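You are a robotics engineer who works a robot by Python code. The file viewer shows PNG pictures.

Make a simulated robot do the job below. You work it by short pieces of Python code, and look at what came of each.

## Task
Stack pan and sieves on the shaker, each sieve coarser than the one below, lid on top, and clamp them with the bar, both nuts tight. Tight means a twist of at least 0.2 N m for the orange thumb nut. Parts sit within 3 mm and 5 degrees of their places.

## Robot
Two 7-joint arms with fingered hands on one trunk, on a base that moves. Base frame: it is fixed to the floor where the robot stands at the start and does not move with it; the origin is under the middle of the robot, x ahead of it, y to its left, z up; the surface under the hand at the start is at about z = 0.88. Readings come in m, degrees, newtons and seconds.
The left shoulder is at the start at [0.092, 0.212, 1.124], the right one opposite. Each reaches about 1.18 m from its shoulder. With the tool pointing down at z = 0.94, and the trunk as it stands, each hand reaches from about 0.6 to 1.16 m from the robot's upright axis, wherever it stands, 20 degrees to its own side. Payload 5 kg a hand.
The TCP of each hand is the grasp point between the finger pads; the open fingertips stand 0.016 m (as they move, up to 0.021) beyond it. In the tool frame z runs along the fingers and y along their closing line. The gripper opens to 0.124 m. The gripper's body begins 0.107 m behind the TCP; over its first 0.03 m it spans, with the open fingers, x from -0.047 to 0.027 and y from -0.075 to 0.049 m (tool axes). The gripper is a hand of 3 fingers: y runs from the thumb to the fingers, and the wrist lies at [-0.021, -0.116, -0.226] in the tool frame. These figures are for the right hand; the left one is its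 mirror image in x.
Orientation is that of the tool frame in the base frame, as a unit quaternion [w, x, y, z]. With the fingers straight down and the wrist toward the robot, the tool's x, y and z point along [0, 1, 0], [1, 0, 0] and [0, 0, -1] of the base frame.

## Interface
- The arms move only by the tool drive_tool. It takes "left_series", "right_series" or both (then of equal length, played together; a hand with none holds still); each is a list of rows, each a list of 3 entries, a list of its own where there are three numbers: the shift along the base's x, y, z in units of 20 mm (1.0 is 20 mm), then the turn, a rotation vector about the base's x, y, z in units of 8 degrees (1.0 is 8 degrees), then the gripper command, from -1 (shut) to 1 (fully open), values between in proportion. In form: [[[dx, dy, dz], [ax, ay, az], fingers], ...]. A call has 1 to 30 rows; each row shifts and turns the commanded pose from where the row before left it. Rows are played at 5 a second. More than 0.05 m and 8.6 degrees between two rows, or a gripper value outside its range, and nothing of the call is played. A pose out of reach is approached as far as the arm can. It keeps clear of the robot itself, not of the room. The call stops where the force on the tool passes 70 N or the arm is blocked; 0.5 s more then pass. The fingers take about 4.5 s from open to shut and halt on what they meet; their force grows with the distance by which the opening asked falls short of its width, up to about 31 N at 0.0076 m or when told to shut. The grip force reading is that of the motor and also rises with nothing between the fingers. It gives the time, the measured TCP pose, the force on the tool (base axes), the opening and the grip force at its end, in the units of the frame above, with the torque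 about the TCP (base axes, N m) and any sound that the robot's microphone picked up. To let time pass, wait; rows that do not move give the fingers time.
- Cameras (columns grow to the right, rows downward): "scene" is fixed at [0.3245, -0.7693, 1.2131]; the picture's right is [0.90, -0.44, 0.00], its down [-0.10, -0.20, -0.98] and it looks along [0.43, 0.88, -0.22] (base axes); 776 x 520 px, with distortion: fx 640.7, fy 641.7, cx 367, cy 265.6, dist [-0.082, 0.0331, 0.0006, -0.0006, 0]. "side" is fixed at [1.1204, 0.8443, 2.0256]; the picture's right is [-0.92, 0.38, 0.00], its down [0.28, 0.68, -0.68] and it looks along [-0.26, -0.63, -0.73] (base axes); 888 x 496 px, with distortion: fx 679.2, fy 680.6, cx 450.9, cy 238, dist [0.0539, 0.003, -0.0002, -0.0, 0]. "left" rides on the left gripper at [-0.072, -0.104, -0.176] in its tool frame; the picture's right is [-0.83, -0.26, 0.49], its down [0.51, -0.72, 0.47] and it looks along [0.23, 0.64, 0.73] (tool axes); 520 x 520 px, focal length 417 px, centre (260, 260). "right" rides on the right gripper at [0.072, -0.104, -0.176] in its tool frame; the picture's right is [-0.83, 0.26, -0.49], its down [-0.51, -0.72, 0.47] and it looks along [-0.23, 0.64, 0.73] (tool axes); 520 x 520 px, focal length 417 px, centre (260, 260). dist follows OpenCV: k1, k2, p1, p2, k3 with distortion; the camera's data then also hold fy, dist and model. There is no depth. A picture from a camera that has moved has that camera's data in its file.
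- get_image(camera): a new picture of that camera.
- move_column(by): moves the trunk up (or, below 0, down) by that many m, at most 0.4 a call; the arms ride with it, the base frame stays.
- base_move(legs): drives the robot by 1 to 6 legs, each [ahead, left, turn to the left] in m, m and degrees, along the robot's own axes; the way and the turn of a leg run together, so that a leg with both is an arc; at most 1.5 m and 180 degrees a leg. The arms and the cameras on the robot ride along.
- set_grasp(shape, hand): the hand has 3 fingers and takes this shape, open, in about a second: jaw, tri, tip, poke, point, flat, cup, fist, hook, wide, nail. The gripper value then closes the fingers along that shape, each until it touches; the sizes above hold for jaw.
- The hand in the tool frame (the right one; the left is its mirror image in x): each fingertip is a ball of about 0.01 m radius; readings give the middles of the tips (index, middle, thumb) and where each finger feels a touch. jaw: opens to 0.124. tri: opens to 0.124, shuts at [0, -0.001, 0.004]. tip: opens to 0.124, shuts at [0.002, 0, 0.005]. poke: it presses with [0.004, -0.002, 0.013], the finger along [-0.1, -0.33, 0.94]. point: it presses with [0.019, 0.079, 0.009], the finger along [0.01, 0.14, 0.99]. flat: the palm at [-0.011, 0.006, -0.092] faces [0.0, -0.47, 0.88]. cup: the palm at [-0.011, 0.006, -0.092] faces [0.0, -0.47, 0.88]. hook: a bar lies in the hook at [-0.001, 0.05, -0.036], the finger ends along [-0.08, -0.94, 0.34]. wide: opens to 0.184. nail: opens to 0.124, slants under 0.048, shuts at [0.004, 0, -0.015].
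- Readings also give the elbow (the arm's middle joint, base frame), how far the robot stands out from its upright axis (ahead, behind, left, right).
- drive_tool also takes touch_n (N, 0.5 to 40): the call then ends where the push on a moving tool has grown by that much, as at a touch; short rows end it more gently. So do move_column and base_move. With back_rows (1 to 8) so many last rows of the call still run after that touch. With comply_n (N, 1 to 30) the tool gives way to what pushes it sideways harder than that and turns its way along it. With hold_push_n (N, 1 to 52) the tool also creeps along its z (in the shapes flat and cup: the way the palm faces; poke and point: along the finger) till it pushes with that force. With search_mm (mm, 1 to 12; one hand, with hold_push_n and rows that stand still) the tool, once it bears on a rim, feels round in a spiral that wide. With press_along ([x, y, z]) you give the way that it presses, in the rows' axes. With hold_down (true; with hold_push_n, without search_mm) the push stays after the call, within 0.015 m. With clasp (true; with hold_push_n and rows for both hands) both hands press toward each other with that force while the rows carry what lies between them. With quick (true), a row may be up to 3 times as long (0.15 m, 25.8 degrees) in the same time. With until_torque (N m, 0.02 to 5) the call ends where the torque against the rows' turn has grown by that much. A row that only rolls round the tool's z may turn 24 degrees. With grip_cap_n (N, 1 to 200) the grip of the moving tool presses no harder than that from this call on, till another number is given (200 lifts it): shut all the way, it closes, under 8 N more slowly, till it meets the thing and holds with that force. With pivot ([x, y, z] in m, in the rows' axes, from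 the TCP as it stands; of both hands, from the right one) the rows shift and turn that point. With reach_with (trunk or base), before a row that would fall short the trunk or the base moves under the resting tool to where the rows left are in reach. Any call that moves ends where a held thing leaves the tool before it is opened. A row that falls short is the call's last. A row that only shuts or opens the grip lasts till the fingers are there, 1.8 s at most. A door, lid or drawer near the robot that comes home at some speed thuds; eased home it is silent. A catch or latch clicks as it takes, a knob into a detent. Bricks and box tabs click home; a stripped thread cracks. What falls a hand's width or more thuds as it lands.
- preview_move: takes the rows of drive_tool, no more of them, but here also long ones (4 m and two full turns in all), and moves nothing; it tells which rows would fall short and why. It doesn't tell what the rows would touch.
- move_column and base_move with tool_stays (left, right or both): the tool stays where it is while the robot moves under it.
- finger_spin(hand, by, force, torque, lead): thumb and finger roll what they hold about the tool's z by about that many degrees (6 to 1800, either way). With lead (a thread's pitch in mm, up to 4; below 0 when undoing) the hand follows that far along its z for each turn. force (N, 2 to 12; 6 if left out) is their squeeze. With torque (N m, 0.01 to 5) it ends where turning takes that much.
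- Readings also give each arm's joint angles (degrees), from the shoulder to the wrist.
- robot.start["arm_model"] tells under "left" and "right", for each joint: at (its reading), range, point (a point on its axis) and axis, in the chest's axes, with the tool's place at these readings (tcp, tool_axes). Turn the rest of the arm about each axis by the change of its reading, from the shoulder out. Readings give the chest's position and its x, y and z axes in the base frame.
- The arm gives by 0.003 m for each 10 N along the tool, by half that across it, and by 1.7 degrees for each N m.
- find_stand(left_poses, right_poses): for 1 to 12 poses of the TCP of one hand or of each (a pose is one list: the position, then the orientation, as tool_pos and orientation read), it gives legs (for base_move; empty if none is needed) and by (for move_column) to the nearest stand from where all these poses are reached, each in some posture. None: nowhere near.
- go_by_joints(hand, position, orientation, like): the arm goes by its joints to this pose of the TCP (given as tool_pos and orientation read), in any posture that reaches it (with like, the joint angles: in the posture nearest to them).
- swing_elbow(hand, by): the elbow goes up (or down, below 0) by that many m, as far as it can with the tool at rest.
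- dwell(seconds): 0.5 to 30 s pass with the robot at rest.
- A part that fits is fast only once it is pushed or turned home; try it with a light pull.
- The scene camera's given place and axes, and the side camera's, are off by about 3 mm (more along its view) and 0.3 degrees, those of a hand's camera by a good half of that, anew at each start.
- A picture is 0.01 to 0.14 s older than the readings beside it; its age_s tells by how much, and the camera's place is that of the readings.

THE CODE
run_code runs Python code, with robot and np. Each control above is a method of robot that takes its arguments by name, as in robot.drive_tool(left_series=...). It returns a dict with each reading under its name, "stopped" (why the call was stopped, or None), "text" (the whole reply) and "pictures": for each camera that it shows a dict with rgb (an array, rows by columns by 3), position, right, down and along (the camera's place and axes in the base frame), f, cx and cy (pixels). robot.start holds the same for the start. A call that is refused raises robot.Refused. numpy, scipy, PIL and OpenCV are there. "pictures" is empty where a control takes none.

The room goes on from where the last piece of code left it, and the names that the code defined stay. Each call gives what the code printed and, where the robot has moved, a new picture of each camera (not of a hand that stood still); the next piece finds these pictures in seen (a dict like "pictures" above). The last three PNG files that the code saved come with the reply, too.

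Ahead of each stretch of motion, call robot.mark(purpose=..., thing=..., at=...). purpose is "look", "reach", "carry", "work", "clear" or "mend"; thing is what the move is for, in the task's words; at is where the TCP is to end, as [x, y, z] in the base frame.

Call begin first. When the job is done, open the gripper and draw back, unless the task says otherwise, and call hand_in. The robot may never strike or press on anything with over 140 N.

Request:
begin()

```text
The code runs in /workdir/runs/start0.
time_s: 0.0
left_tool_pos: [0.7178, 0.3323, 1.184]
left_orientation: [0.0, 0.706, 0.708, 0.0]
left_ft_force: [0.7, 0.2, 0.7]
left_ft_torque: [-0.02, 0.02, -0.02]
left_gripper_width: 0.1233
left_finger_force: 0.1
left_shape: jaw
left_fingertips: [[-0.0083, 0.0704, 0.0032], [0.0155, 0.0716, 0.0049], [0.0006, -0.0723, 0.0028]]
left_joint angles: [107.5, 47.5, -25.8, 107.7, 61.2, -115.2, 33.8]
left_elbow: [0.4225, 0.5537, 1.0585]
right_tool_pos: [0.6122, -0.3102, 1.2319]
right_orientation: [0.001, 0.707, 0.707, -0.001]
right_ft_force: [-0.1, -0.5, 0.3]
right_ft_torque: [-0.02, 0.0, 0.03]
right_gripper_width: 0.1237
right_finger_force: 0.0
right_shape: jaw
right_fingertips: [[0.0088, 0.0706, 0.0043], [-0.0164, 0.0722, 0.0051], [0.0001, -0.0718, 0.0016]]
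right_joint angles: [29.0, 123.7, 33.0, 117.7, 106.1, -66.7, 45.4]
right_elbow: [0.1491, -0.5998, 1.4003]
trunk travel left (down, up): [-0.314, 0.249]
robot x, y, heading: [-0.0031, 0.0013, 0.0]
stands out: [0.813, 0.291, 0.651, 0.696]
chest position: [0.0763, 0.0, 1.134]
chest axes: [[0.8261, 0.0, -0.5635], [0.0, 1.0, 0.0], [0.5635, 0.0, 0.8261]]
at 0 s; pictures: scene, right, left, side
```

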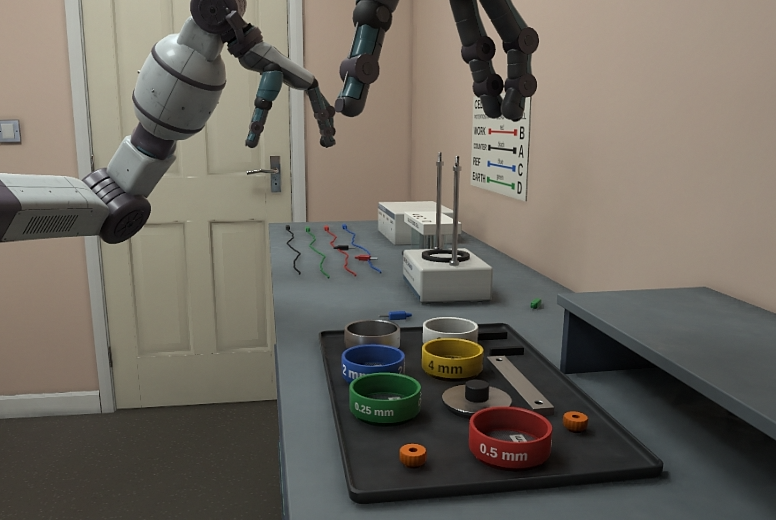

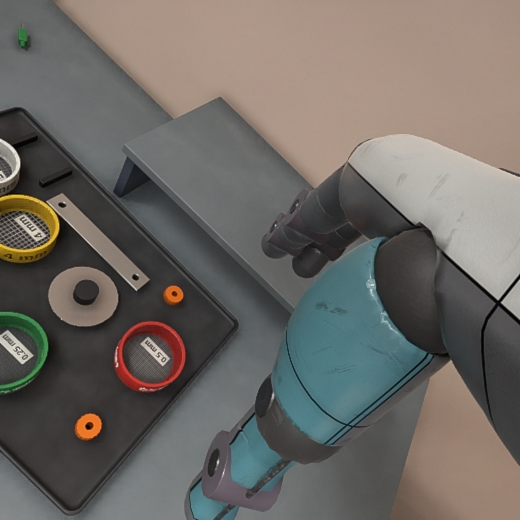

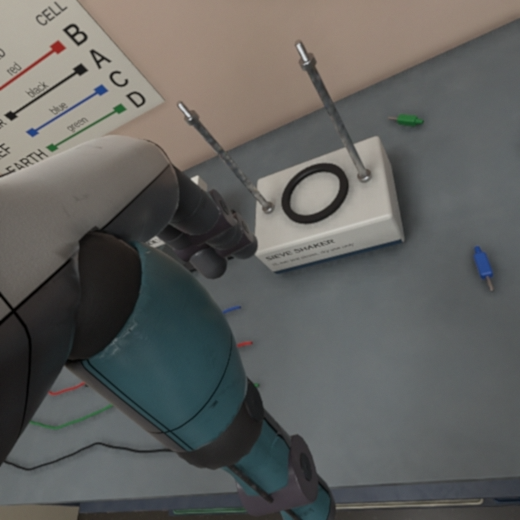

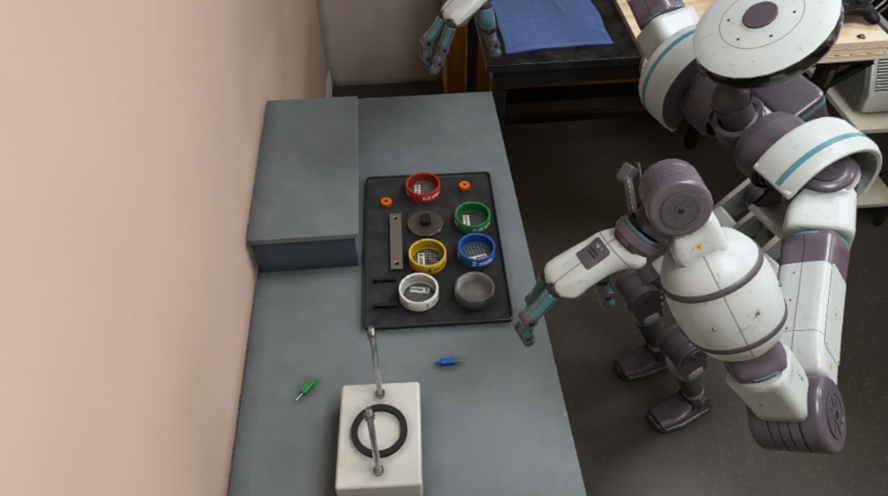

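```python
import cv2, json
from PIL import Image
S=robot.start
print(S.keys())
for k,v in S['pictures'].items():
    print(k,{a:(b if a!='rgb' else b.shape) for a,b in v.items()})
print(S['arm_model'])
def crop(p,x0,y0,x1,y1,s,name):
    im=p['rgb'] if isinstance(p,dict) else p
    c=cv2.resize(np.ascontiguousarray(im[y0:y1,x0:x1]),None,fx=s,fy=s,interpolation=cv2.INTER_CUBIC)
    Image.fromarray(c).save(name)
P0=S['pictures']
crop(P0['scene'],310,300,680,510,4,'a.png')
crop(P0['side'],350,160,530,340,7,'b.png')
crop(P0['right'],0,100,260,460,4,'c.png')
```

```text
dict_keys(['stopped', 'text', 'time_s', 'left_tool_pos', 'left_orientation', 'left_ft_force', 'left_ft_torque', 'left_gripper_width', 'left_finger_force', 'left_shape', 'left_fingertips', 'left_joint angles', 'left_elbow', 'right_tool_pos', 'right_orientation', 'right_ft_force', 'right_ft_torque', 'right_gripper_width', 'right_finger_force', 'right_shape', 'right_fingertips', 'right_joint angles', 'right_elbow', 'trunk travel left (down, up)', 'robot x, y, heading', 'stands out', 'chest position', 'chest axes', 'pictures', 'arm_model'])
scene {'position': array([ 0.3245, -0.7693,  1.2131]), 'right': array([ 0.8982, -0.4395,  0.    ]), 'down': array([-0.0961, -0.1965, -0.9758]), 'along': array([ 0.4289,  0.8765, -0.2187]), 'f': 640.7, 'cx': 367.0, 'cy': 265.6, 'fy': 641.7, 'dist': array([-0.082 ,  0.0331,  0.0006, -0.0006,  0.    ]), 'model': 'radial', 'age_s': 0.031, 'rgb': (520, 776, 3)}
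right {'position': array([ 0.5083, -0.2381,  1.4065]), 'right': array([ 0.2618, -0.8297,  0.493 ]), 'down': array([-0.7212, -0.5076, -0.4713]), 'along': array([ 0.6413, -0.2322, -0.7314]), 'f': 417.2, 'cx': 260.0, 'cy': 260.0, 'age_s': 0.052, 'rgb': (520, 520, 3)}
left {'position': array([0.614 , 0.2602, 1.3603]), 'right': array([-0.2614, -0.8297, -0.4932]), 'down': array([-0.7215,  0.5073, -0.4712]), 'along': array([ 0.6412,  0.2327, -0.7312]), 'f': 417.2, 'cx': 260.0, 'cy': 260.0, 'age_s': 0.018, 'rgb': (520, 520, 3)}
side {'position': array([1.1204, 0.8443, 2.0256]), 'right': array([-0.9238,  0.383 ,  0.    ]), 'down': array([ 0.2803,  0.676 , -0.6815]), 'along': array([-0.261 , -0.6295, -0.7318]), 'f': 679.2, 'cx': 450.9, 'cy': 238.0, 'fy': 680.6, 'dist': array([ 0.0539,  0.003 , -0.0002, -0.    ,  0.    ]), 'model': 'radial', 'age_s': 0.028, 'rgb': (496, 888, 3)}
{'left': {'at': [107.5, 47.55, -25.8, 107.69, 61.2, -115.17, 33.85], 'range': [[-66.0, 170.0], [-23.0, 147.0], [-147.0, 147.0], [2.0, 144.0], [-164.0, 164.0], [-115.0, 115.0], [-172.0, 172.0]], 'point': [[0.02, 0.1279, 0.0], [0.02, 0.2117, 0.0], [0.1124, 0.3176, 0.0291], [0.3292, 0.5542, 0.1314], [0.3288, 0.505, 0.2686], [0.2802, 0.3536, 0.5234], [0.3323, 0.3536, 0.5057]], 'axis': [[0.0, -1.0, 0.0], [-0.3007, 0.0, 0.9537], [-0.6437, -0.7378, -0.2029], [0.7644, -0.6077, -0.2154], [0.1617, 0.5041, -0.8484], [-0.1786, -0.8305, -0.5276], [-0.9472, 0.0, 0.3207]], 'slides': [False, False, False, False, False, False, False], 'tcp': [0.5029, 0.3322, 0.4023], 'tool_axes': [[0.0, 1.0, 0.0], [0.8261, 0.0, 0.5635], [0.5635, 0.0, -0.8261]]}, 'right': {'at': [28.98, 123.66, 32.95, 117.72, 106.14, -66.75, 45.38], 'range': [[-66.0, 170.0], [-23.0, 147.0], [-147.0, 147.0], [2.0, 144.0], [-164.0, 164.0], [-115.0, 115.0], [-172.0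, 172.0]], 'point': [[0.02, -0.128, 0.0], [0.02, -0.2117, 0.0], [-0.0186, -0.3312, 0.0696], [-0.09, -0.5991, 0.2608], [-0.0079, -0.5281, 0.3581], [0.1664, -0.3317, 0.5038], [0.2185, -0.3317, 0.4862]], 'axis': [[0.0, -1.0, 0.0], [-0.8748, 0.0, -0.4845], [-0.2686, -0.8323, 0.4849], [-0.8142, 0.4651, 0.3474], [0.5805, 0.6541, 0.4849], [0.228, -0.7023, 0.6744], [0.9474, 0.0001, -0.3202]], 'slides': [False, False, False, False, False, False, False], 'tcp': [0.3892, -0.3103, 0.3828], 'tool_axes': [[-0.0001, 1.0, -0.0001], [0.8258, 0.0001, 0.5639], [0.5639, 0.0, -0.8258]]}}
at 0 s; pictures: a.png, b.png, c.png
```

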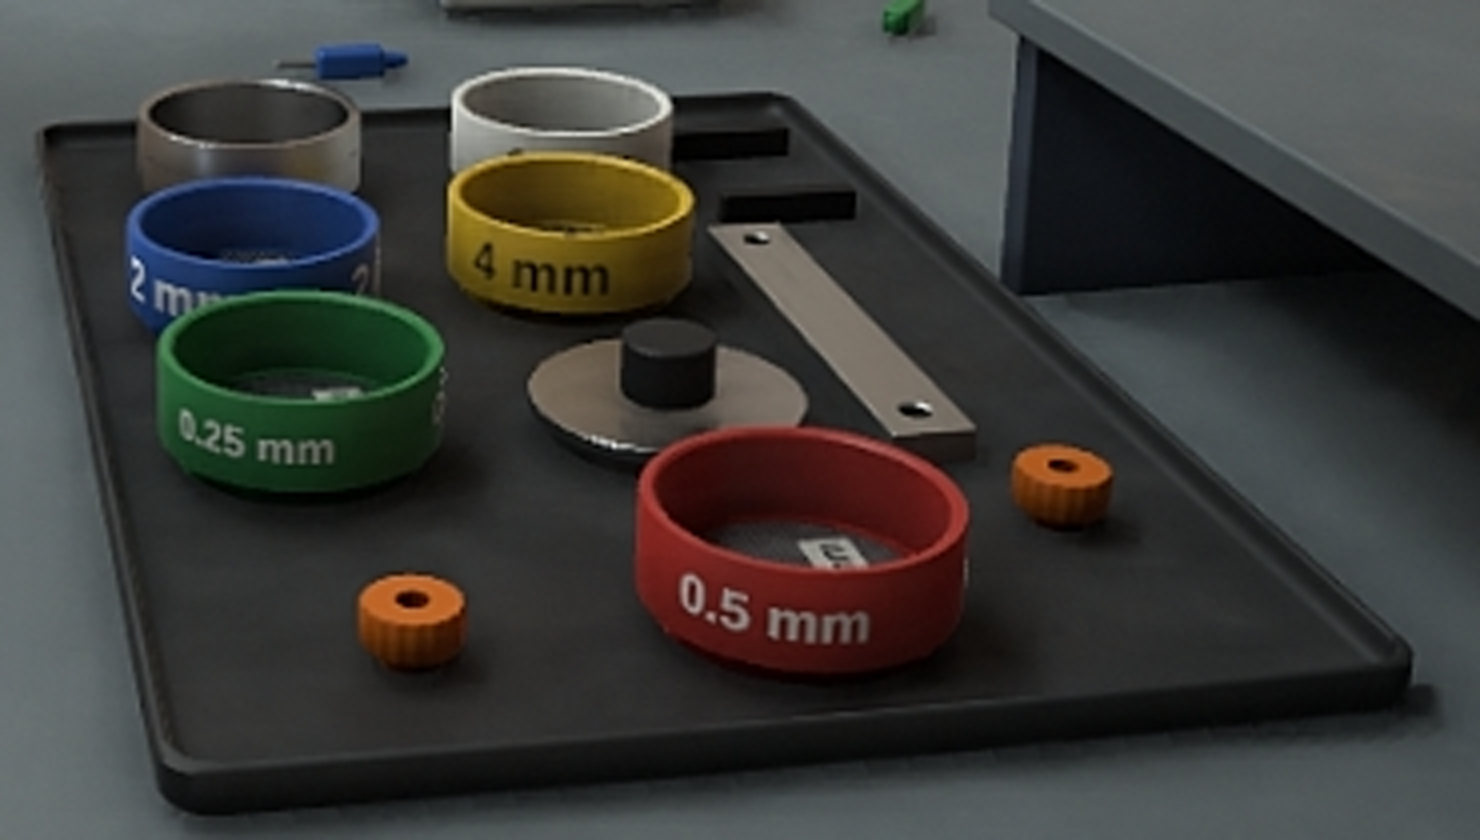

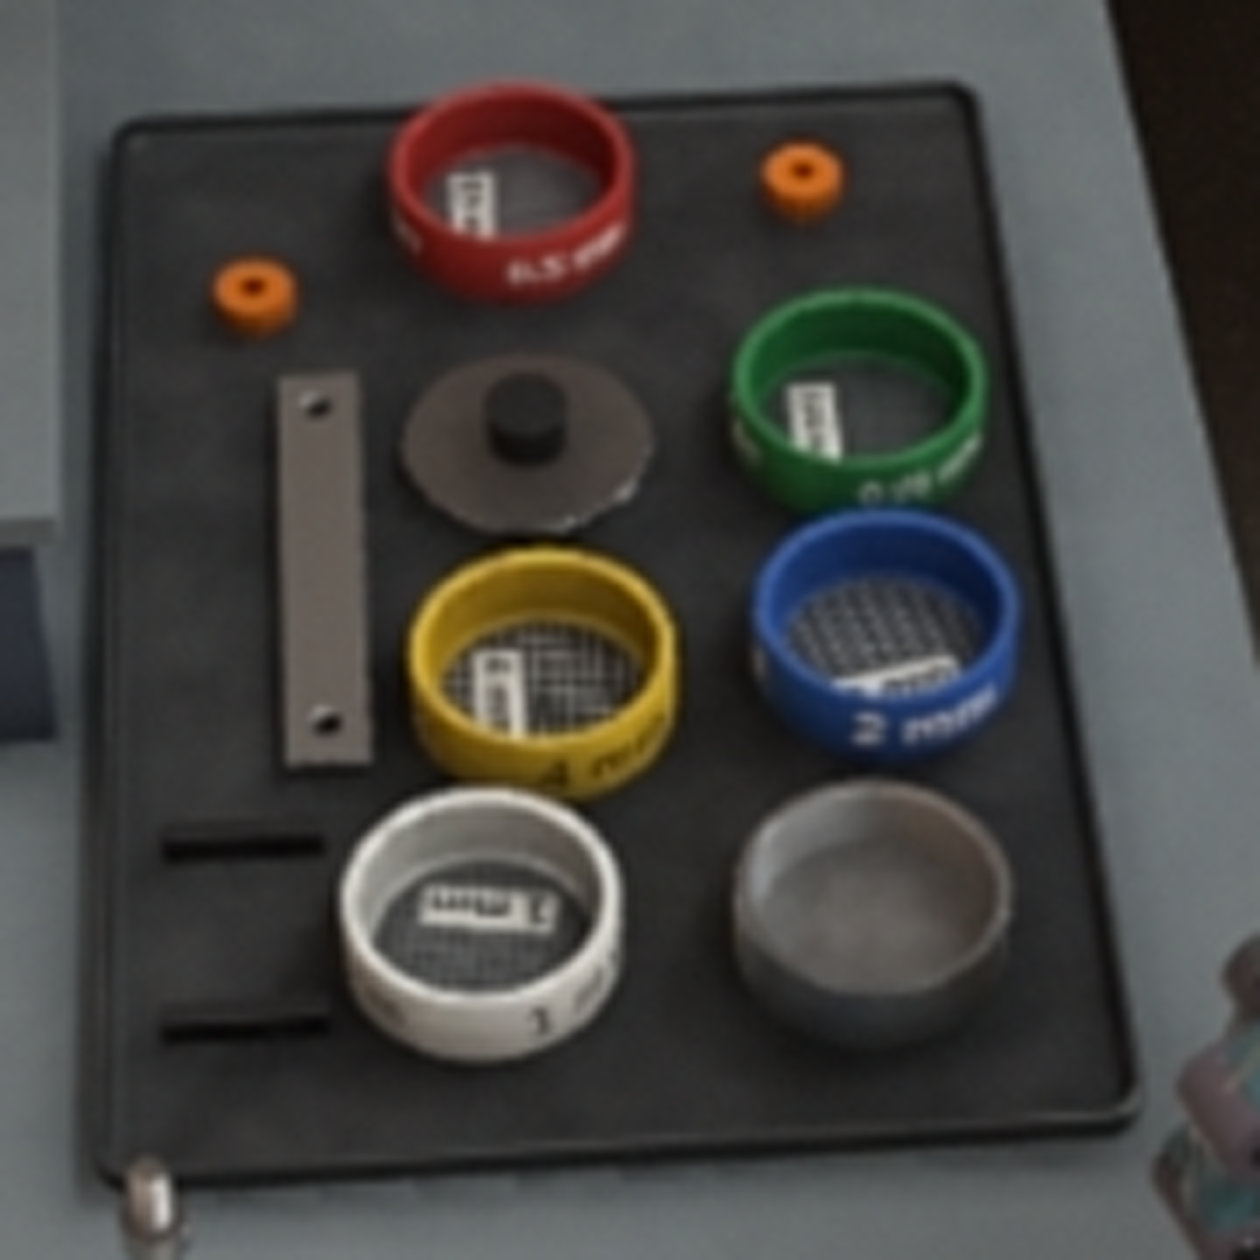

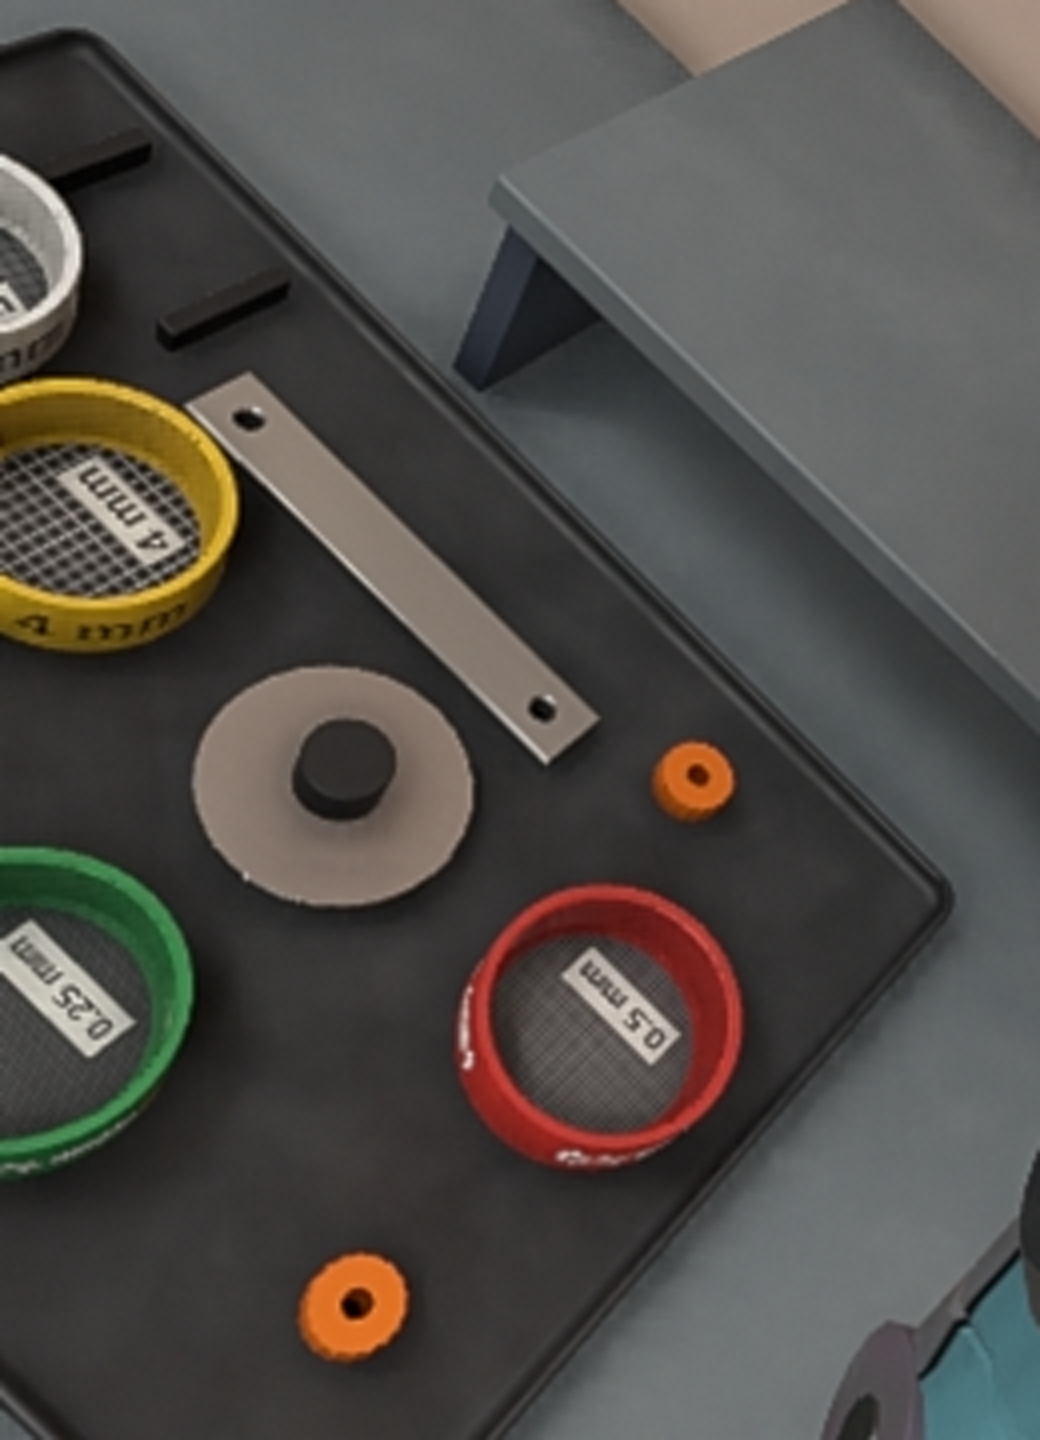

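```python
crop(P0['scene'],390,140,510,320,7,'a.png')
crop(P0['side'],320,316,440,496,7,'b.png')
crop(P0['left'],160,20,420,290,5,'c.png')
```

```text
at 0 s; pictures: a.png, b.png, c.png
```

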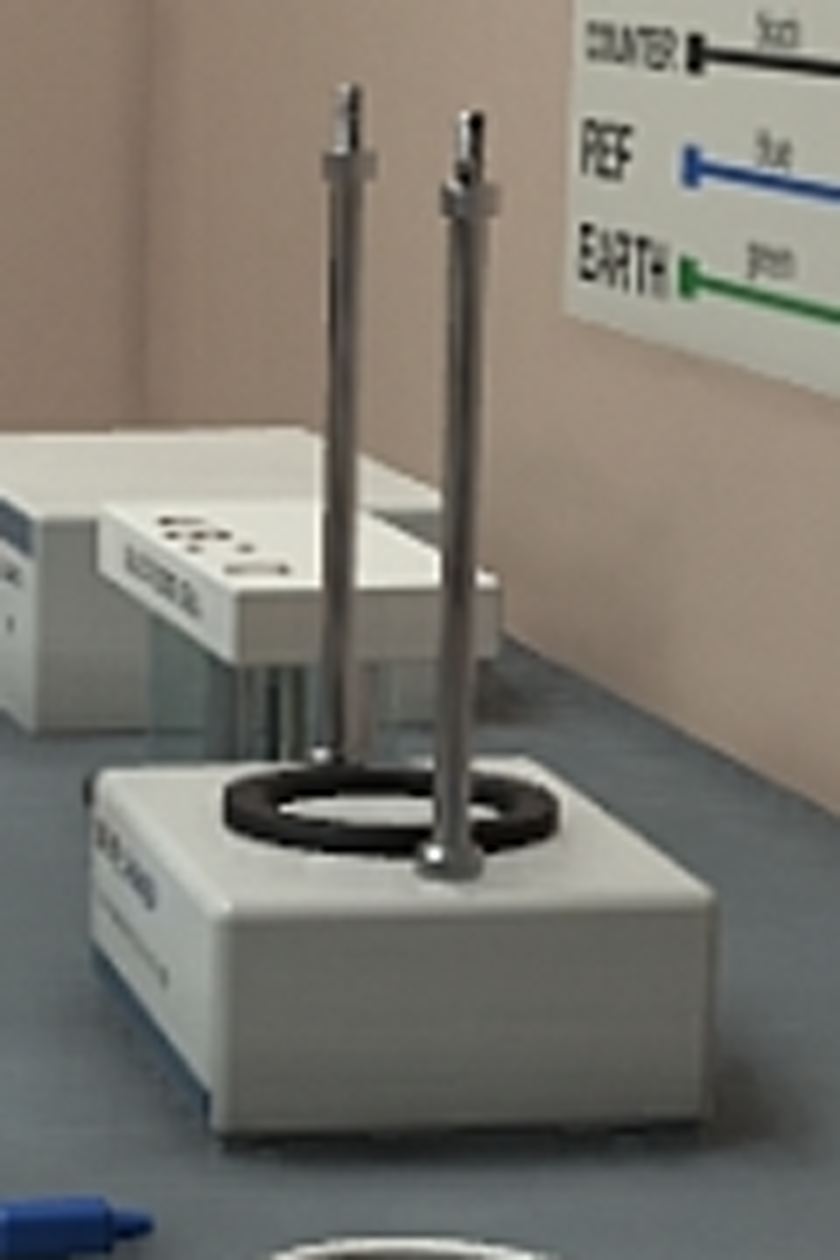

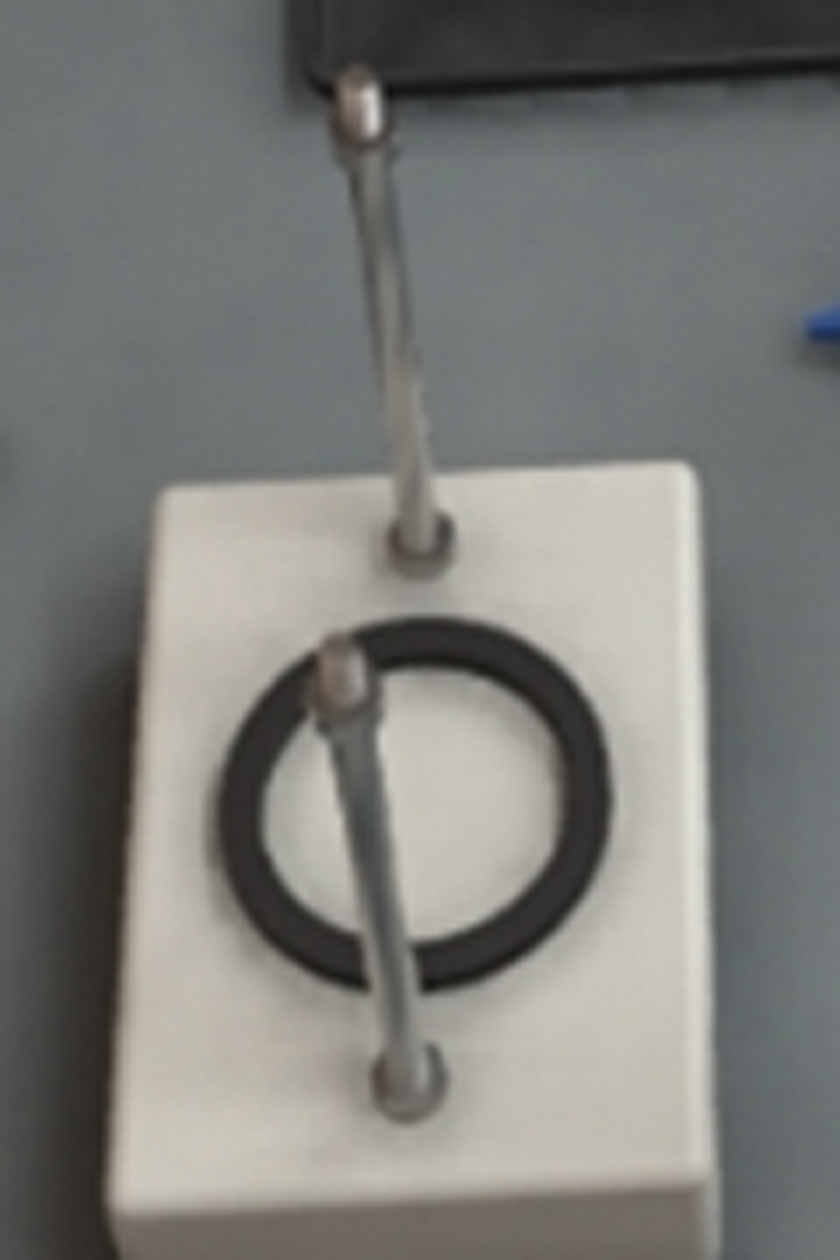

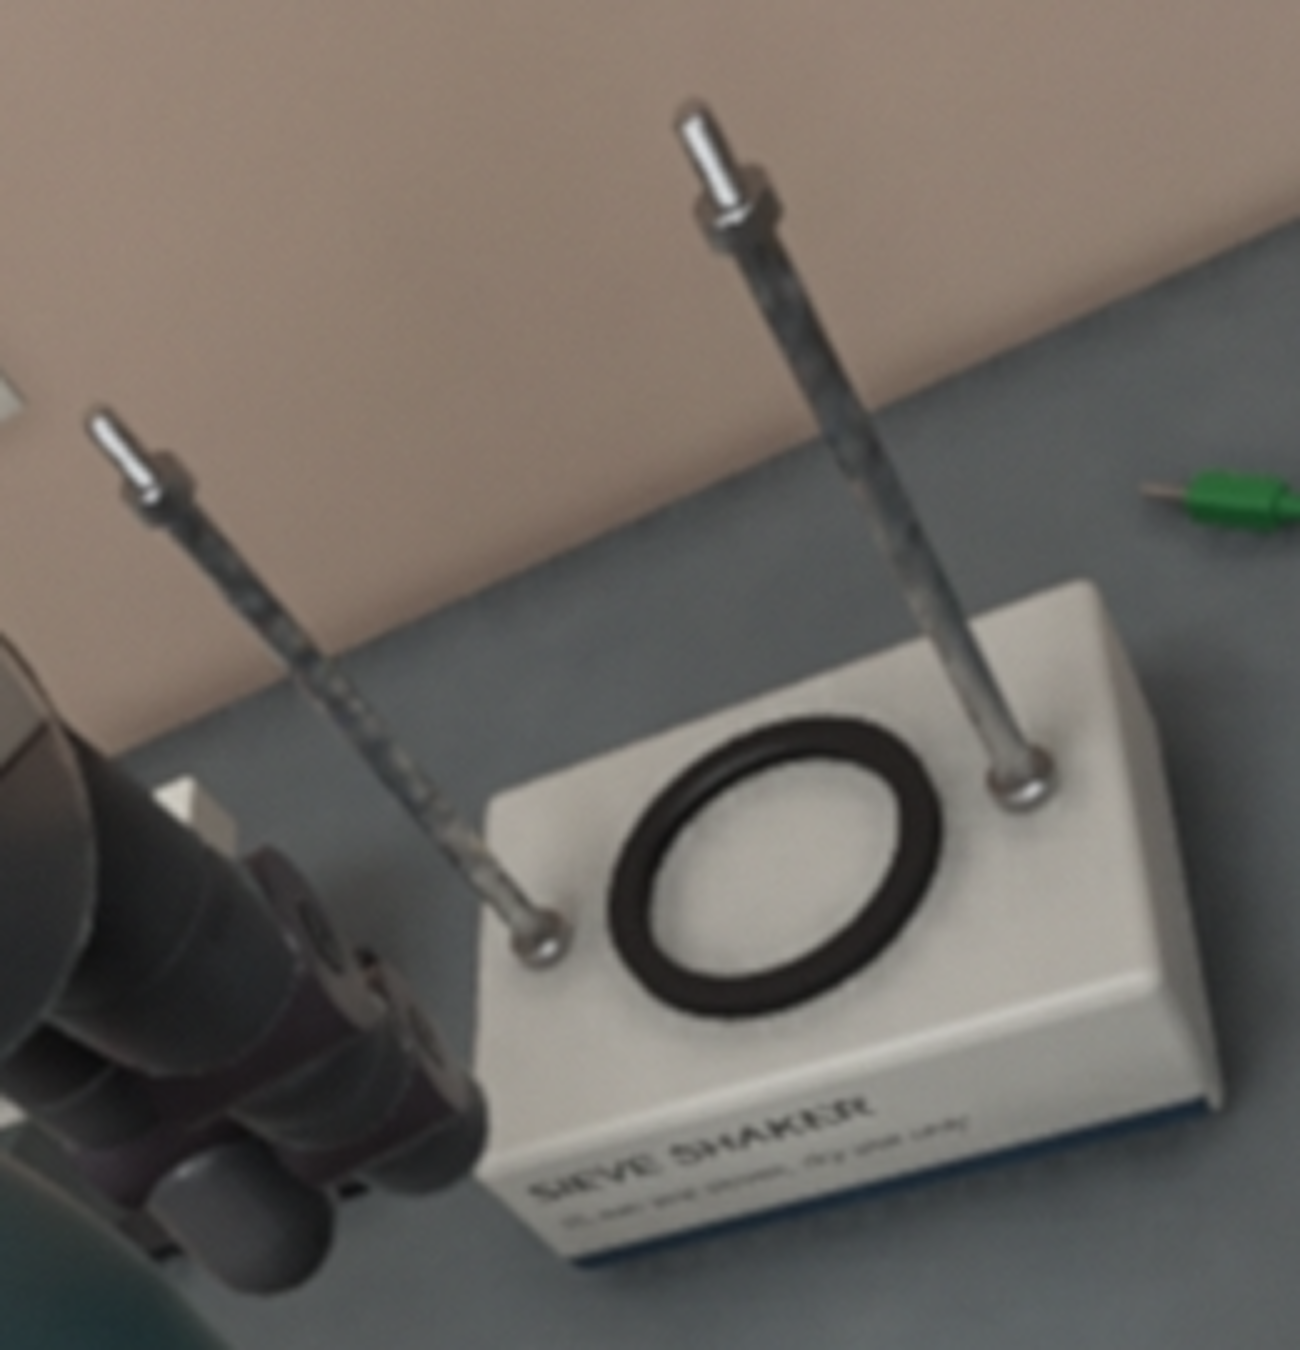

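```python
from scipy.spatial.transform import Rotation as Rot
from scipy.optimize import least_squares
np.set_printoptions(precision=4,suppress=True,linewidth=160)
def camR(p):
    M=np.array([p['right'],p['down'],p['along']],float)
    U,_,Vt=np.linalg.svd(M); return U@Vt
def camK(p): return np.array([[p['f'],0,p['cx']],[0,p.get('fy',p['f']),p['cy']],[0,0,1.]])
def camD(p): return np.array(p.get('dist',np.zeros(5)),float)
def proj(p,X):
    X=np.atleast_2d(np.array(X,float)); Y=(X-p['position'])@camR(p).T
    x=Y[:,0]/Y[:,2]; y=Y[:,1]/Y[:,2]; k1,k2,p1,p2,k3=camD(p); r2=x*x+y*y
    g=1+k1*r2+k2*r2*r2+k3*r2**3
    xd=x*g+2*p1*x*y+p2*(r2+2*x*x); yd=y*g+p1*(r2+2*y*y)+2*p2*x*y
    K=camK(p); return np.c_[K[0,0]*xd+K[0,2],K[1,1]*yd+K[1,2]]
def ray(p,uv):
    n=cv2.undistortPoints(np.array([[uv]],float),camK(p),camD(p))[0,0]
    d=camR(p).T@np.array([n[0],n[1],1]); return np.array(p['position']),d/np.linalg.norm(d)
def onz(p,uv,z):
    o,d=ray(p,uv); return o+d*(z-o[2])/d[2]
def tri(obs):
    A=np.zeros((3,3));b=np.zeros(3)
    for p,uv in obs:
        o,d=ray(p,uv); M=np.eye(3)-np.outer(d,d); A+=M;b+=M@o
    X=np.linalg.solve(A,b)
    return X,[ (proj(p,X)[0]-uv).round(1) for p,uv in obs]
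# crop coordinate -> continuous pixel coords (pixel edge convention: centre of pixel i is i+0.5)
def uc(x0,y0,s): return lambda x,y:np.array([x0+x/s,y0+y/s])
sc=uc(390,140,7); sd=uc(320,316,7); lf=uc(160,20,5)
Sc,Sd,L0,R0=P0['scene'],P0['side'],P0['left'],P0['right']
print('rodR top',tri([(Sc,sc(472,112)),(Sd,sd(357,78)),(L0,lf(690,108))]))
print('rodL top',tri([(Sc,sc(349,86)),(Sd,sd(338,648)),(L0,lf(97,414))]))
print('rodR collar top',tri([(Sc,sc(470,186)),(L0,lf(735,200))]))
print('rodL collar top',tri([(Sc,sc(349,152)),(L0,lf(155,485))]))
print('rodR base',tri([(Sc,sc(450,858)),(Sd,sd(419,543)),(L0,lf(1021,778))]))
print('rodL base',tri([(Sd,sd(409,1081)),(L0,lf(541,937))]))
print('ring',tri([(Sc,sc(391,800)),(Sd,sd(415,800)),(L0,lf(775,863))]))
sc2=uc(310,300,4); sd2=uc(350,160,7); rt=uc(0,100,4)
print('nutA',tri([(Sc,sc2(411,598)),(Sd,sd2(802,170)),(R0,rt(357,1302))]))
print('nutB',tri([(Sc,sc2(1062,465)),(Sd,sd2(254,286)),(R0,rt(698,775))]))
print('holeA',tri([(Sc,sc2(914,409)),(Sd,sd2(316,405)),(R0,rt(543,708))]))
print('holeB',tri([(Sc,sc2(757,238)),(Sd,sd2(325,718)),(R0,rt(249,418))]))
print('knob',tri([(Sc,sc2(669,338)),(Sd,sd2(526,402)),(R0,rt(349,760))]))
print('red',tri([(Sc,sc2(803,498)),(Sd,sd2(513,168)),(R0,rt(609,1016))]))
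print('green',tri([(Sc,sc2(301,347)),(Sd,sd2(858,380))]))
print('blue',tri([(Sc,sc2(254,222)),(Sd,sd2(886,606))]))
print('yellow',tri([(Sc,sc2(571,196)),(Sd,sd2(543,648))]))
print('white',tri([(Sc,sc2(562,102)),(Sd,sd2(482,893))]))
print('pan',tri([(Sc,sc2(250,113)),(Sd,sd2(876,888))]))
```

```text
rodR top (array([0.9962, 0.2207, 1.1544]), [array([ 1.3, -0.7]), array([ 0.5, -1. ]), array([-0.8,  3.8])])
rodL top (array([1.0427, 0.3528, 1.1543]), [array([ 1.4, -0.4]), array([ 0.5, -1.2]), array([-0.9,  3. ])])
rodR collar top (array([0.9936, 0.2194, 1.1357]), [array([ 0.6, -0.9]), array([0.6, 2.2])])
rodL collar top (array([1.0391, 0.3502, 1.1359]), [array([ 0.4, -0.6]), array([0.6, 1.4])])
rodR base (array([0.9972, 0.2212, 0.9544]), [array([ 1.7, -0.5]), array([ 0.7, -0.6]), array([-0.6,  2.3])])
rodL base (array([1.0456, 0.3523, 0.9544]), [array([-0.8, -0.8]), array([-0.5,  1.2])])
ring (array([1.0199, 0.2864, 0.9549]), [array([1.4, 0.2]), array([ 0.6, -1.3]), array([-1.5,  1.8])])
nutA (array([ 0.6184, -0.2781,  0.9   ]), [array([3.2, 0.5]), array([ 0.2, -0.5]), array([-3.1,  0.9])])
nutB (array([ 0.8142, -0.2955,  0.9004]), [array([2.6, 0.1]), array([ 0.2, -0.5]), array([-2.2,  0.1])])
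holeA (array([ 0.8114, -0.239 ,  0.8944]), [array([2.8, 0.2]), array([ 0.5, -0.4]), array([-2.1, -0. ])])
holeB (array([ 0.8548, -0.1066,  0.8948]), [array([2.1, 0.2]), array([ 0.5, -0.3]), array([-1.8, -0.2])])
knob (array([ 0.7521, -0.1975,  0.912 ]), [array([2.5, 0.5]), array([ 0.3, -0.5]), array([-2.5,  0. ])])
red (array([ 0.7168, -0.3028,  0.9151]), [array([1.9, 1. ]), array([ 0.1, -0.7]), array([-2.2, -0.3])])
green (array([ 0.6481, -0.1598,  0.9153]), [array([ 1.5, -0. ]), array([0.7, 0.1])])
blue (array([ 0.6808, -0.0641,  0.9159]), [array([ 1.2, -0. ]), array([0.7, 0. ])])
yellow (array([ 0.7874, -0.0889,  0.9158]), [array([ 1. , -0.1]), array([0.6, 0.1])])
white (array([ 0.8397, -0.0039,  0.9168]), [array([ 0.9, -0.1]), array([0.7, 0.1])])
pan (array([0.7301, 0.0383, 0.9158]), [array([ 0.8, -0. ]), array([0.6, 0. ])])
at 0 s; pictures: none, as the robot has not moved
```

```python
def Rdown(yaw):
    return Rot.from_euler('z',yaw,degrees=True)*Rot.from_matrix(np.array([[0,1,0],[1,0,0],[0,0,-1.]]).T)
def q_of(R): x,y,z,w=R.as_quat(); return [w,x,y,z]
def R_of(q): return Rot.from_quat([q[1],q[2],q[3],q[0]])
T=Rot.from_euler('z',19.5,degrees=True)
pts={'pan':[.73,.038,.91],'green':[.648,-.16,.91],'red':[.717,-.303,.91],'nutA':[.618,-.278,.9],'nutB':[.814,-.295,.9],'bar':[.833,-.173,.9],'seat':[1.02,.286,.975],'rodR':[.996,.22,1.19],'rodL':[1.043,.353,1.19]}
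poses=[]
for k,v in pts.items():
    w=T.apply(v); print(k,w); poses.append(list(w)+q_of(Rdown(0)))
print(robot.find_stand(left_poses=poses)['text'])
print(robot.find_stand(left_poses=[list(v)+q_of(Rdown(-19.5)) for v in pts.values()])['text'])
cur=np.array(S['left_tool_pos']); 
for k,p in zip(pts,poses):
    r=robot.preview_move(left_series=[[list((np.array(p[:3])-cur)/0.02),[0,0,0],1]]); print(k,r['text'])
print('bench edge',T.apply(onz(Sd,(492,93),.88)),T.apply(onz(Sd,(583,490),.88)))
print('riser',T.apply(tri([(Sc,(558,294)),(Sd,(358,234)),(R0,(124.5,144))])[0]))
print('wall',T.apply(onz(Sd,(230,490),.88)))
crop(Sd,560,100,888,460,3,'a.png')
```

```text
pan [0.6754 0.2795 0.91  ]
green [0.6642 0.0655 0.91  ]
red [ 0.777  -0.0463  0.91  ]
nutA [ 0.6754 -0.0558  0.9   ]
nutB [ 0.8658 -0.0064  0.9   ]
bar [0.843 0.115 0.9  ]
seat [0.866  0.6101 0.975 ]
rodR [0.8654 0.5399 1.19  ]
rodL [0.8653 0.6809 1.19  ]
legs: [[0.075, 0.15, 0.0]]
by: 0.0
legs: [[0.15, 0.075, 0.0]]
by: 0.0
pan every row is in reach
left fingertips at the last pose, as now bent (base frame): [[0.746, 0.27, 0.906], [0.746, 0.295, 0.905], [0.603, 0.279, 0.908]]
green every row is in reach
left fingertips at the last pose, as now bent (base frame): [[0.735, 0.056, 0.906], [0.735, 0.081, 0.905], [0.592, 0.065, 0.908]]
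red every row is in reach
left fingertips at the last pose, as now bent (base frame): [[0.848, -0.055, 0.906], [0.848, -0.03, 0.905], [0.705, -0.046, 0.908]]
nutA every row is in reach
left fingertips at the last pose, as now bent (base frame): [[0.746, -0.065, 0.896], [0.746, -0.04, 0.895], [0.603, -0.056, 0.898]]
nutB every row is in reach
left fingertips at the last pose, as now bent (base frame): [[0.936, -0.015, 0.896], [0.936, 0.01, 0.895], [0.793, -0.006, 0.898]]
bar every row is in reach
left fingertips at the last pose, as now bent (base frame): [[0.914, 0.106, 0.896], [0.914, 0.131, 0.895], [0.771, 0.115, 0.898]]
seat every row is in reach
left fingertips at the last pose, as now bent (base frame): [[0.937, 0.601, 0.971], [0.937, 0.626, 0.97], [0.794, 0.61, 0.973]]
rodR every row is in reach
left fingertips at the last pose, as now bent (base frame): [[0.936, 0.531, 1.186], [0.936, 0.556, 1.185], [0.793, 0.54, 1.188]]
rodL every row is in reach
left fingertips at the last pose, as now bent (base frame): [[0.936, 0.672, 1.186], [0.936, 0.697, 1.185], [0.793, 0.681, 1.188]]
bench edge [ 0.5707 -0.455   0.88  ] [0.5244 0.7005 0.88  ]
riser [0.9175 0.1797 0.9865]
wall [1.1233 0.6674 0.88  ]
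at 0 s; pictures: scene, side, a.png
```

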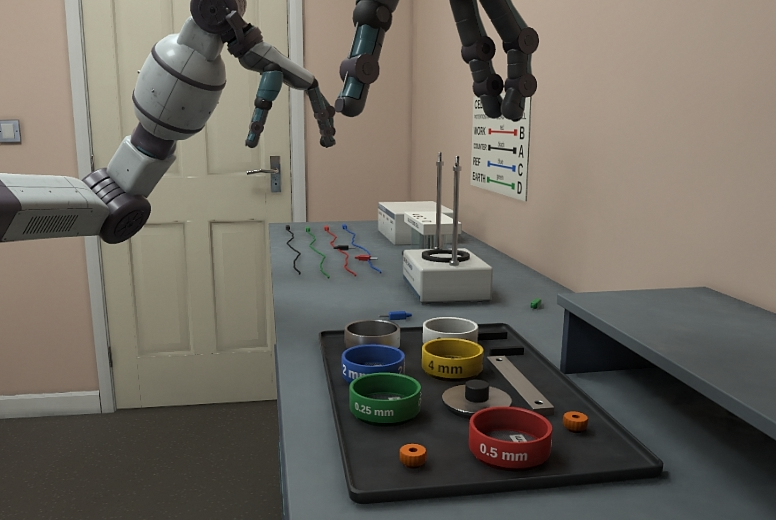

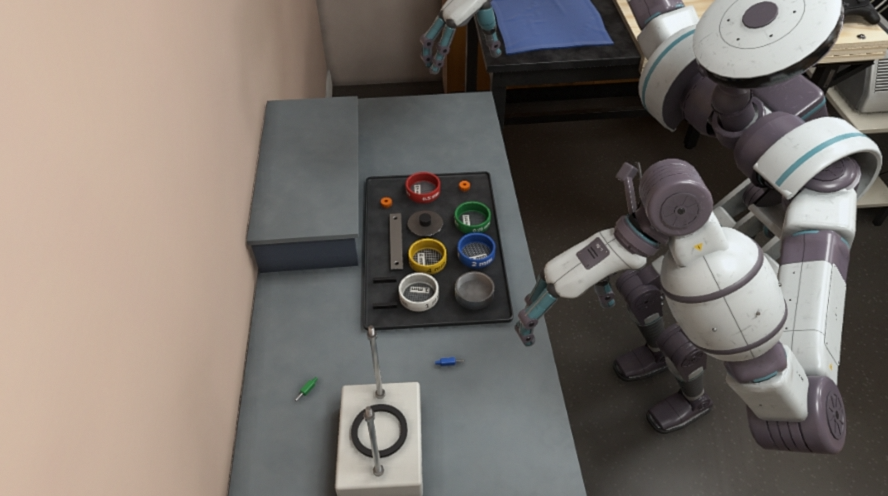

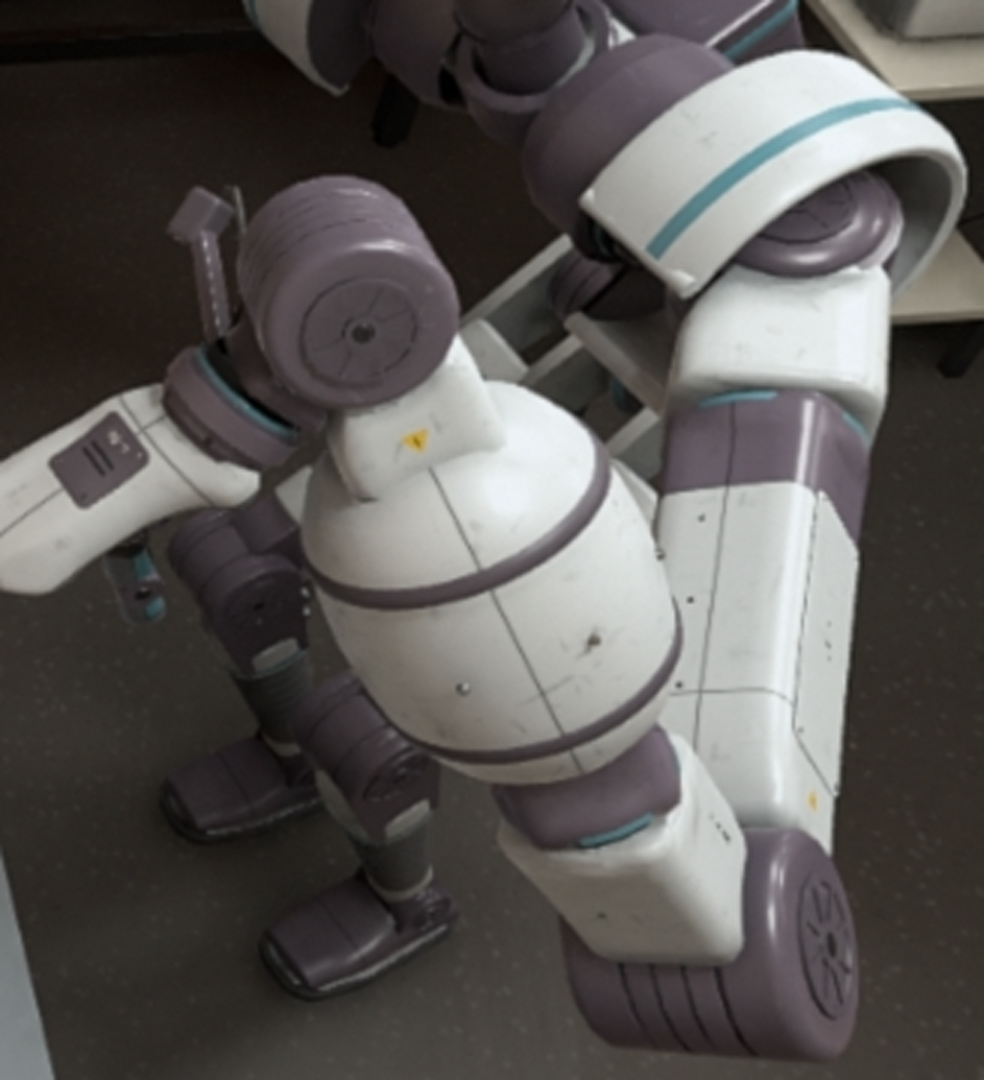

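```python
AM=S['arm_model']['left']
def fk(q,full=False):
    Rm=np.eye(3); t=np.zeros(3); pts_=[]
    for i in range(7):
        p=np.array(AM['point'][i]); a=np.array(AM['axis'][i]); a/=np.linalg.norm(a)
        pts_.append(Rm@p+t)
        Ri=Rot.from_rotvec(a*np.radians(q[i]-AM['at'][i])).as_matrix()
        t=t+Rm@(p-Ri@p); Rm=Rm@Ri
    pos=Rm@np.array(AM['tcp'])+t; Rt=Rm@np.array(AM['tool_axes']).T
    return (pos,Rt,pts_) if full else (pos,Rt)
lo,hi=np.array(AM['range']).T
CH=np.array(S['chest position']); CA=np.array(S['chest axes']).T
def ik(pos,R,base=(0,0,0),q0=None,dz=0):
    B=Rot.from_euler('z',base[2],degrees=True).as_matrix()
    pc=CA.T@(B.T@(np.array(pos)-[base[0],base[1],dz])-CH); Rc=CA.T@B.T@R.as_matrix()
    def f(q):
        p,Rt=fk(q)
        return np.r_[(p-pc)*1000,Rot.from_matrix(Rt@Rc.T).as_rotvec()*200,((q-(lo+hi)/2)/((hi-lo)/2))**4*1.0]
    r=least_squares(f,np.clip(q0 if q0 is not None else AM['at'],lo+1,hi-1),bounds=(lo,hi))
    return r.x.round(0),np.abs(r.fun[:6]).max().round(2)
for base in [(0,0,-19.5),(0.09,0.10,-25),(0.12,0.14,-30)]:
    print(base)
    B=Rot.from_euler('z',base[2],degrees=True)
    print(' right hand',B.apply(S['right_tool_pos'])+[base[0],base[1],0],' left',B.apply(S['left_tool_pos'])+[base[0],base[1],0])
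    for k,v in pts.items():
        for yaw in ([-19.5] if 'rod' not in k else [-60,-19.5,20]):
            print('  ',k,yaw,*ik(v,Rdown(yaw),base))
```

```text
(0, 0, -19.5)
 right hand [ 0.4735 -0.4968  1.2319]  left [0.7876 0.0736 1.184 ]
   pan -19.5 [113.  70. -75. 127.  58. -76.  59.] 0.0
   green -19.5 [127.  44. -92. 127.  55. -85.  85.] 0.0
   red -19.5 [127.  27. -91. 105.  56. -82.  81.] 0.0
   nutA -19.5 [130.  28. -96. 119.  56. -86.  94.] 0.0
   nutB -19.5 [122.  28. -86.  93.  54. -78.  68.] 0.0
   bar -19.5 [119.  41. -83. 101.  54. -76.  63.] 0.0
   seat -19.5 [112.  65. -61.  73.  76. -68.   5.] 0.0
   rodR -60 [137.  52. -68.  49. 100. -91. -38.] 0.0
   rodR -19.5 [134.  57. -65.  69.  76. -86.   9.] 0.0
   rodR 20 [141.  55. -78.  74.  61. -95.  51.] 0.0
   rodL -60 [142.  38. -23.   9.  49. -99. -67.] 7.41
   rodL -19.5 [135.  55. -60.  48.  74. -86. -11.] 0.0
   rodL 20 [136.  56. -68.  58.  55. -90.  33.] 0.0
(0.09, 0.1, -25)
 right hand [ 0.5137 -0.4399  1.2319]  left [0.881  0.0978 1.184 ]
   pan -19.5 [121.  66. -85. 138.  55. -85.  79.] 0.0
   green -19.5 [135.  34. -99. 130.  58. -90. 103.] 0.0
   red -19.5 [131.  20. -96. 107.  58. -86.  94.] 0.0
   nutA -19.5 [ 136.   18. -101.  118.   61.  -89.  108.] 0.0
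   nutB -19.5 [126.  24. -92.  97.  55. -82.  82.] 0.0
   bar -19.5 [124.  38. -90. 109.  54. -82.  78.] 0.0
   seat -19.5 [108.  77. -61.  97.  73. -69.  25.] 0.0
   rodR -60 [132.  65. -64.  79.  99. -89. -17.] 0.0
   rodR -19.5 [134.  67. -66.  91.  77. -90.  27.] 0.0
   rodR 20 [ 146.   62.  -83.   93.   65. -104.   66.] 0.0
   rodL -60 [136.  66. -65.  63. 100. -93. -34.] 0.0
   rodL -19.5 [131.  71. -61.  79.  77. -89.  11.] 0.0
   rodL 20 [ 140.   69.  -74.   85.   60. -100.   51.] 0.0
(0.12, 0.14, -30)
 right hand [ 0.4951 -0.4347  1.2319]  left [0.9078 0.0689 1.184 ]
   pan -19.5 [124.  66. -88. 142.  55. -89.  86.] 0.01
   green -19.5 [ 137.   33. -101.  131.   60.  -92.  110.] 0.0
   red -19.5 [133.  21. -98. 107.  59. -88.  99.] 0.0
   nutA -19.5 [ 137.   17. -102.  118.   63.  -91.  113.] 0.0
   nutB -19.5 [128.  25. -94.  99.  56. -84.  87.] 0.0
   bar -19.5 [126.  40. -92. 112.  54. -84.  84.] 0.0
   seat -19.5 [101.  85. -56. 105.  72. -69.  31.] 0.0
   rodR -60 [130.  71. -61.  87.  98. -89. -11.] 0.0
   rodR -19.5 [134.  72. -65.  98.  76. -93.  33.] 0.0
   rodR 20 [ 148.   67.  -84.  100.   66. -108.   71.] 0.0
   rodL -60 [132.  75. -61.  74. 100. -94. -27.] 0.0
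   rodL -19.5 [129.  78. -58.  88.  77. -91.  16.] 0.0
   rodL 20 [ 140.   75.  -73.   92.   61. -105.   55.] 0.0
at 0 s; pictures: none, as the robot has not moved
```

```python
LOG=[]; PICS={'start':P0}
def show(r,keys=('stopped','time_s','left_tool_pos','left_orientation','left_ft_force','left_ft_torque','left_gripper_width','left_finger_force','left_fingertips','left_joint angles')):
    for l in r['text'].split('\n'):
        if not l.startswith(('right_','stands','chest','trunk')): print(l)
robot.mark(purpose='reach',thing='pan',at=[0.834,0.108,1.184])
r=robot.base_move(legs=[[0.034,0.062,-21]]); last=r; print(r['text'])
```

```text
time_s: 2.0
left_tool_pos: [0.8324, 0.1109, 1.183]
left_orientation: [0.0, 0.822, 0.57, 0.001]
left_ft_force: [0.3, 0.0, -0.5]
left_ft_torque: [-0.01, 0.01, 0.02]
left_gripper_width: 0.1236
left_finger_force: 0.1
left_shape: jaw
left_fingertips: [[-0.0083, 0.0704, 0.0032], [0.0155, 0.0716, 0.0049], [0.0006, -0.0723, 0.0028]]
left_joint angles: [107.5, 47.6, -25.8, 107.7, 61.2, -115.2, 33.8]
left_elbow: [0.6327, 0.4244, 1.0616]
right_tool_pos: [0.5085, -0.4532, 1.2312]
right_orientation: [0.001, 0.822, 0.569, 0.001]
right_ft_force: [-0.4, 0.7, 0.2]
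right_ft_torque: [-0.01, 0.01, -0.03]
right_gripper_width: 0.1237
right_finger_force: 0.1
right_shape: jaw
right_fingertips: [[0.0088, 0.0706, 0.0043], [-0.0164, 0.0722, 0.0051], [0.0001, -0.0718, 0.0016]]
right_joint angles: [29.0, 123.7, 33.0, 117.7, 106.1, -66.7, 45.4]
right_elbow: [-0.0302, -0.5592, 1.4021]
trunk travel left (down, up): [-0.314, 0.249]
robot x, y, heading: [0.0454, 0.0533, -20.5]
stands out: [0.814, 0.291, 0.651, 0.696]
chest position: [0.1149, 0.0283, 1.1356]
chest axes: [[0.7729, -0.2913, -0.5637], [0.3526, 0.9358, -0.0001], [0.5276, -0.1987, 0.826]]
at 2 s; pictures: scene, right, left, side
```

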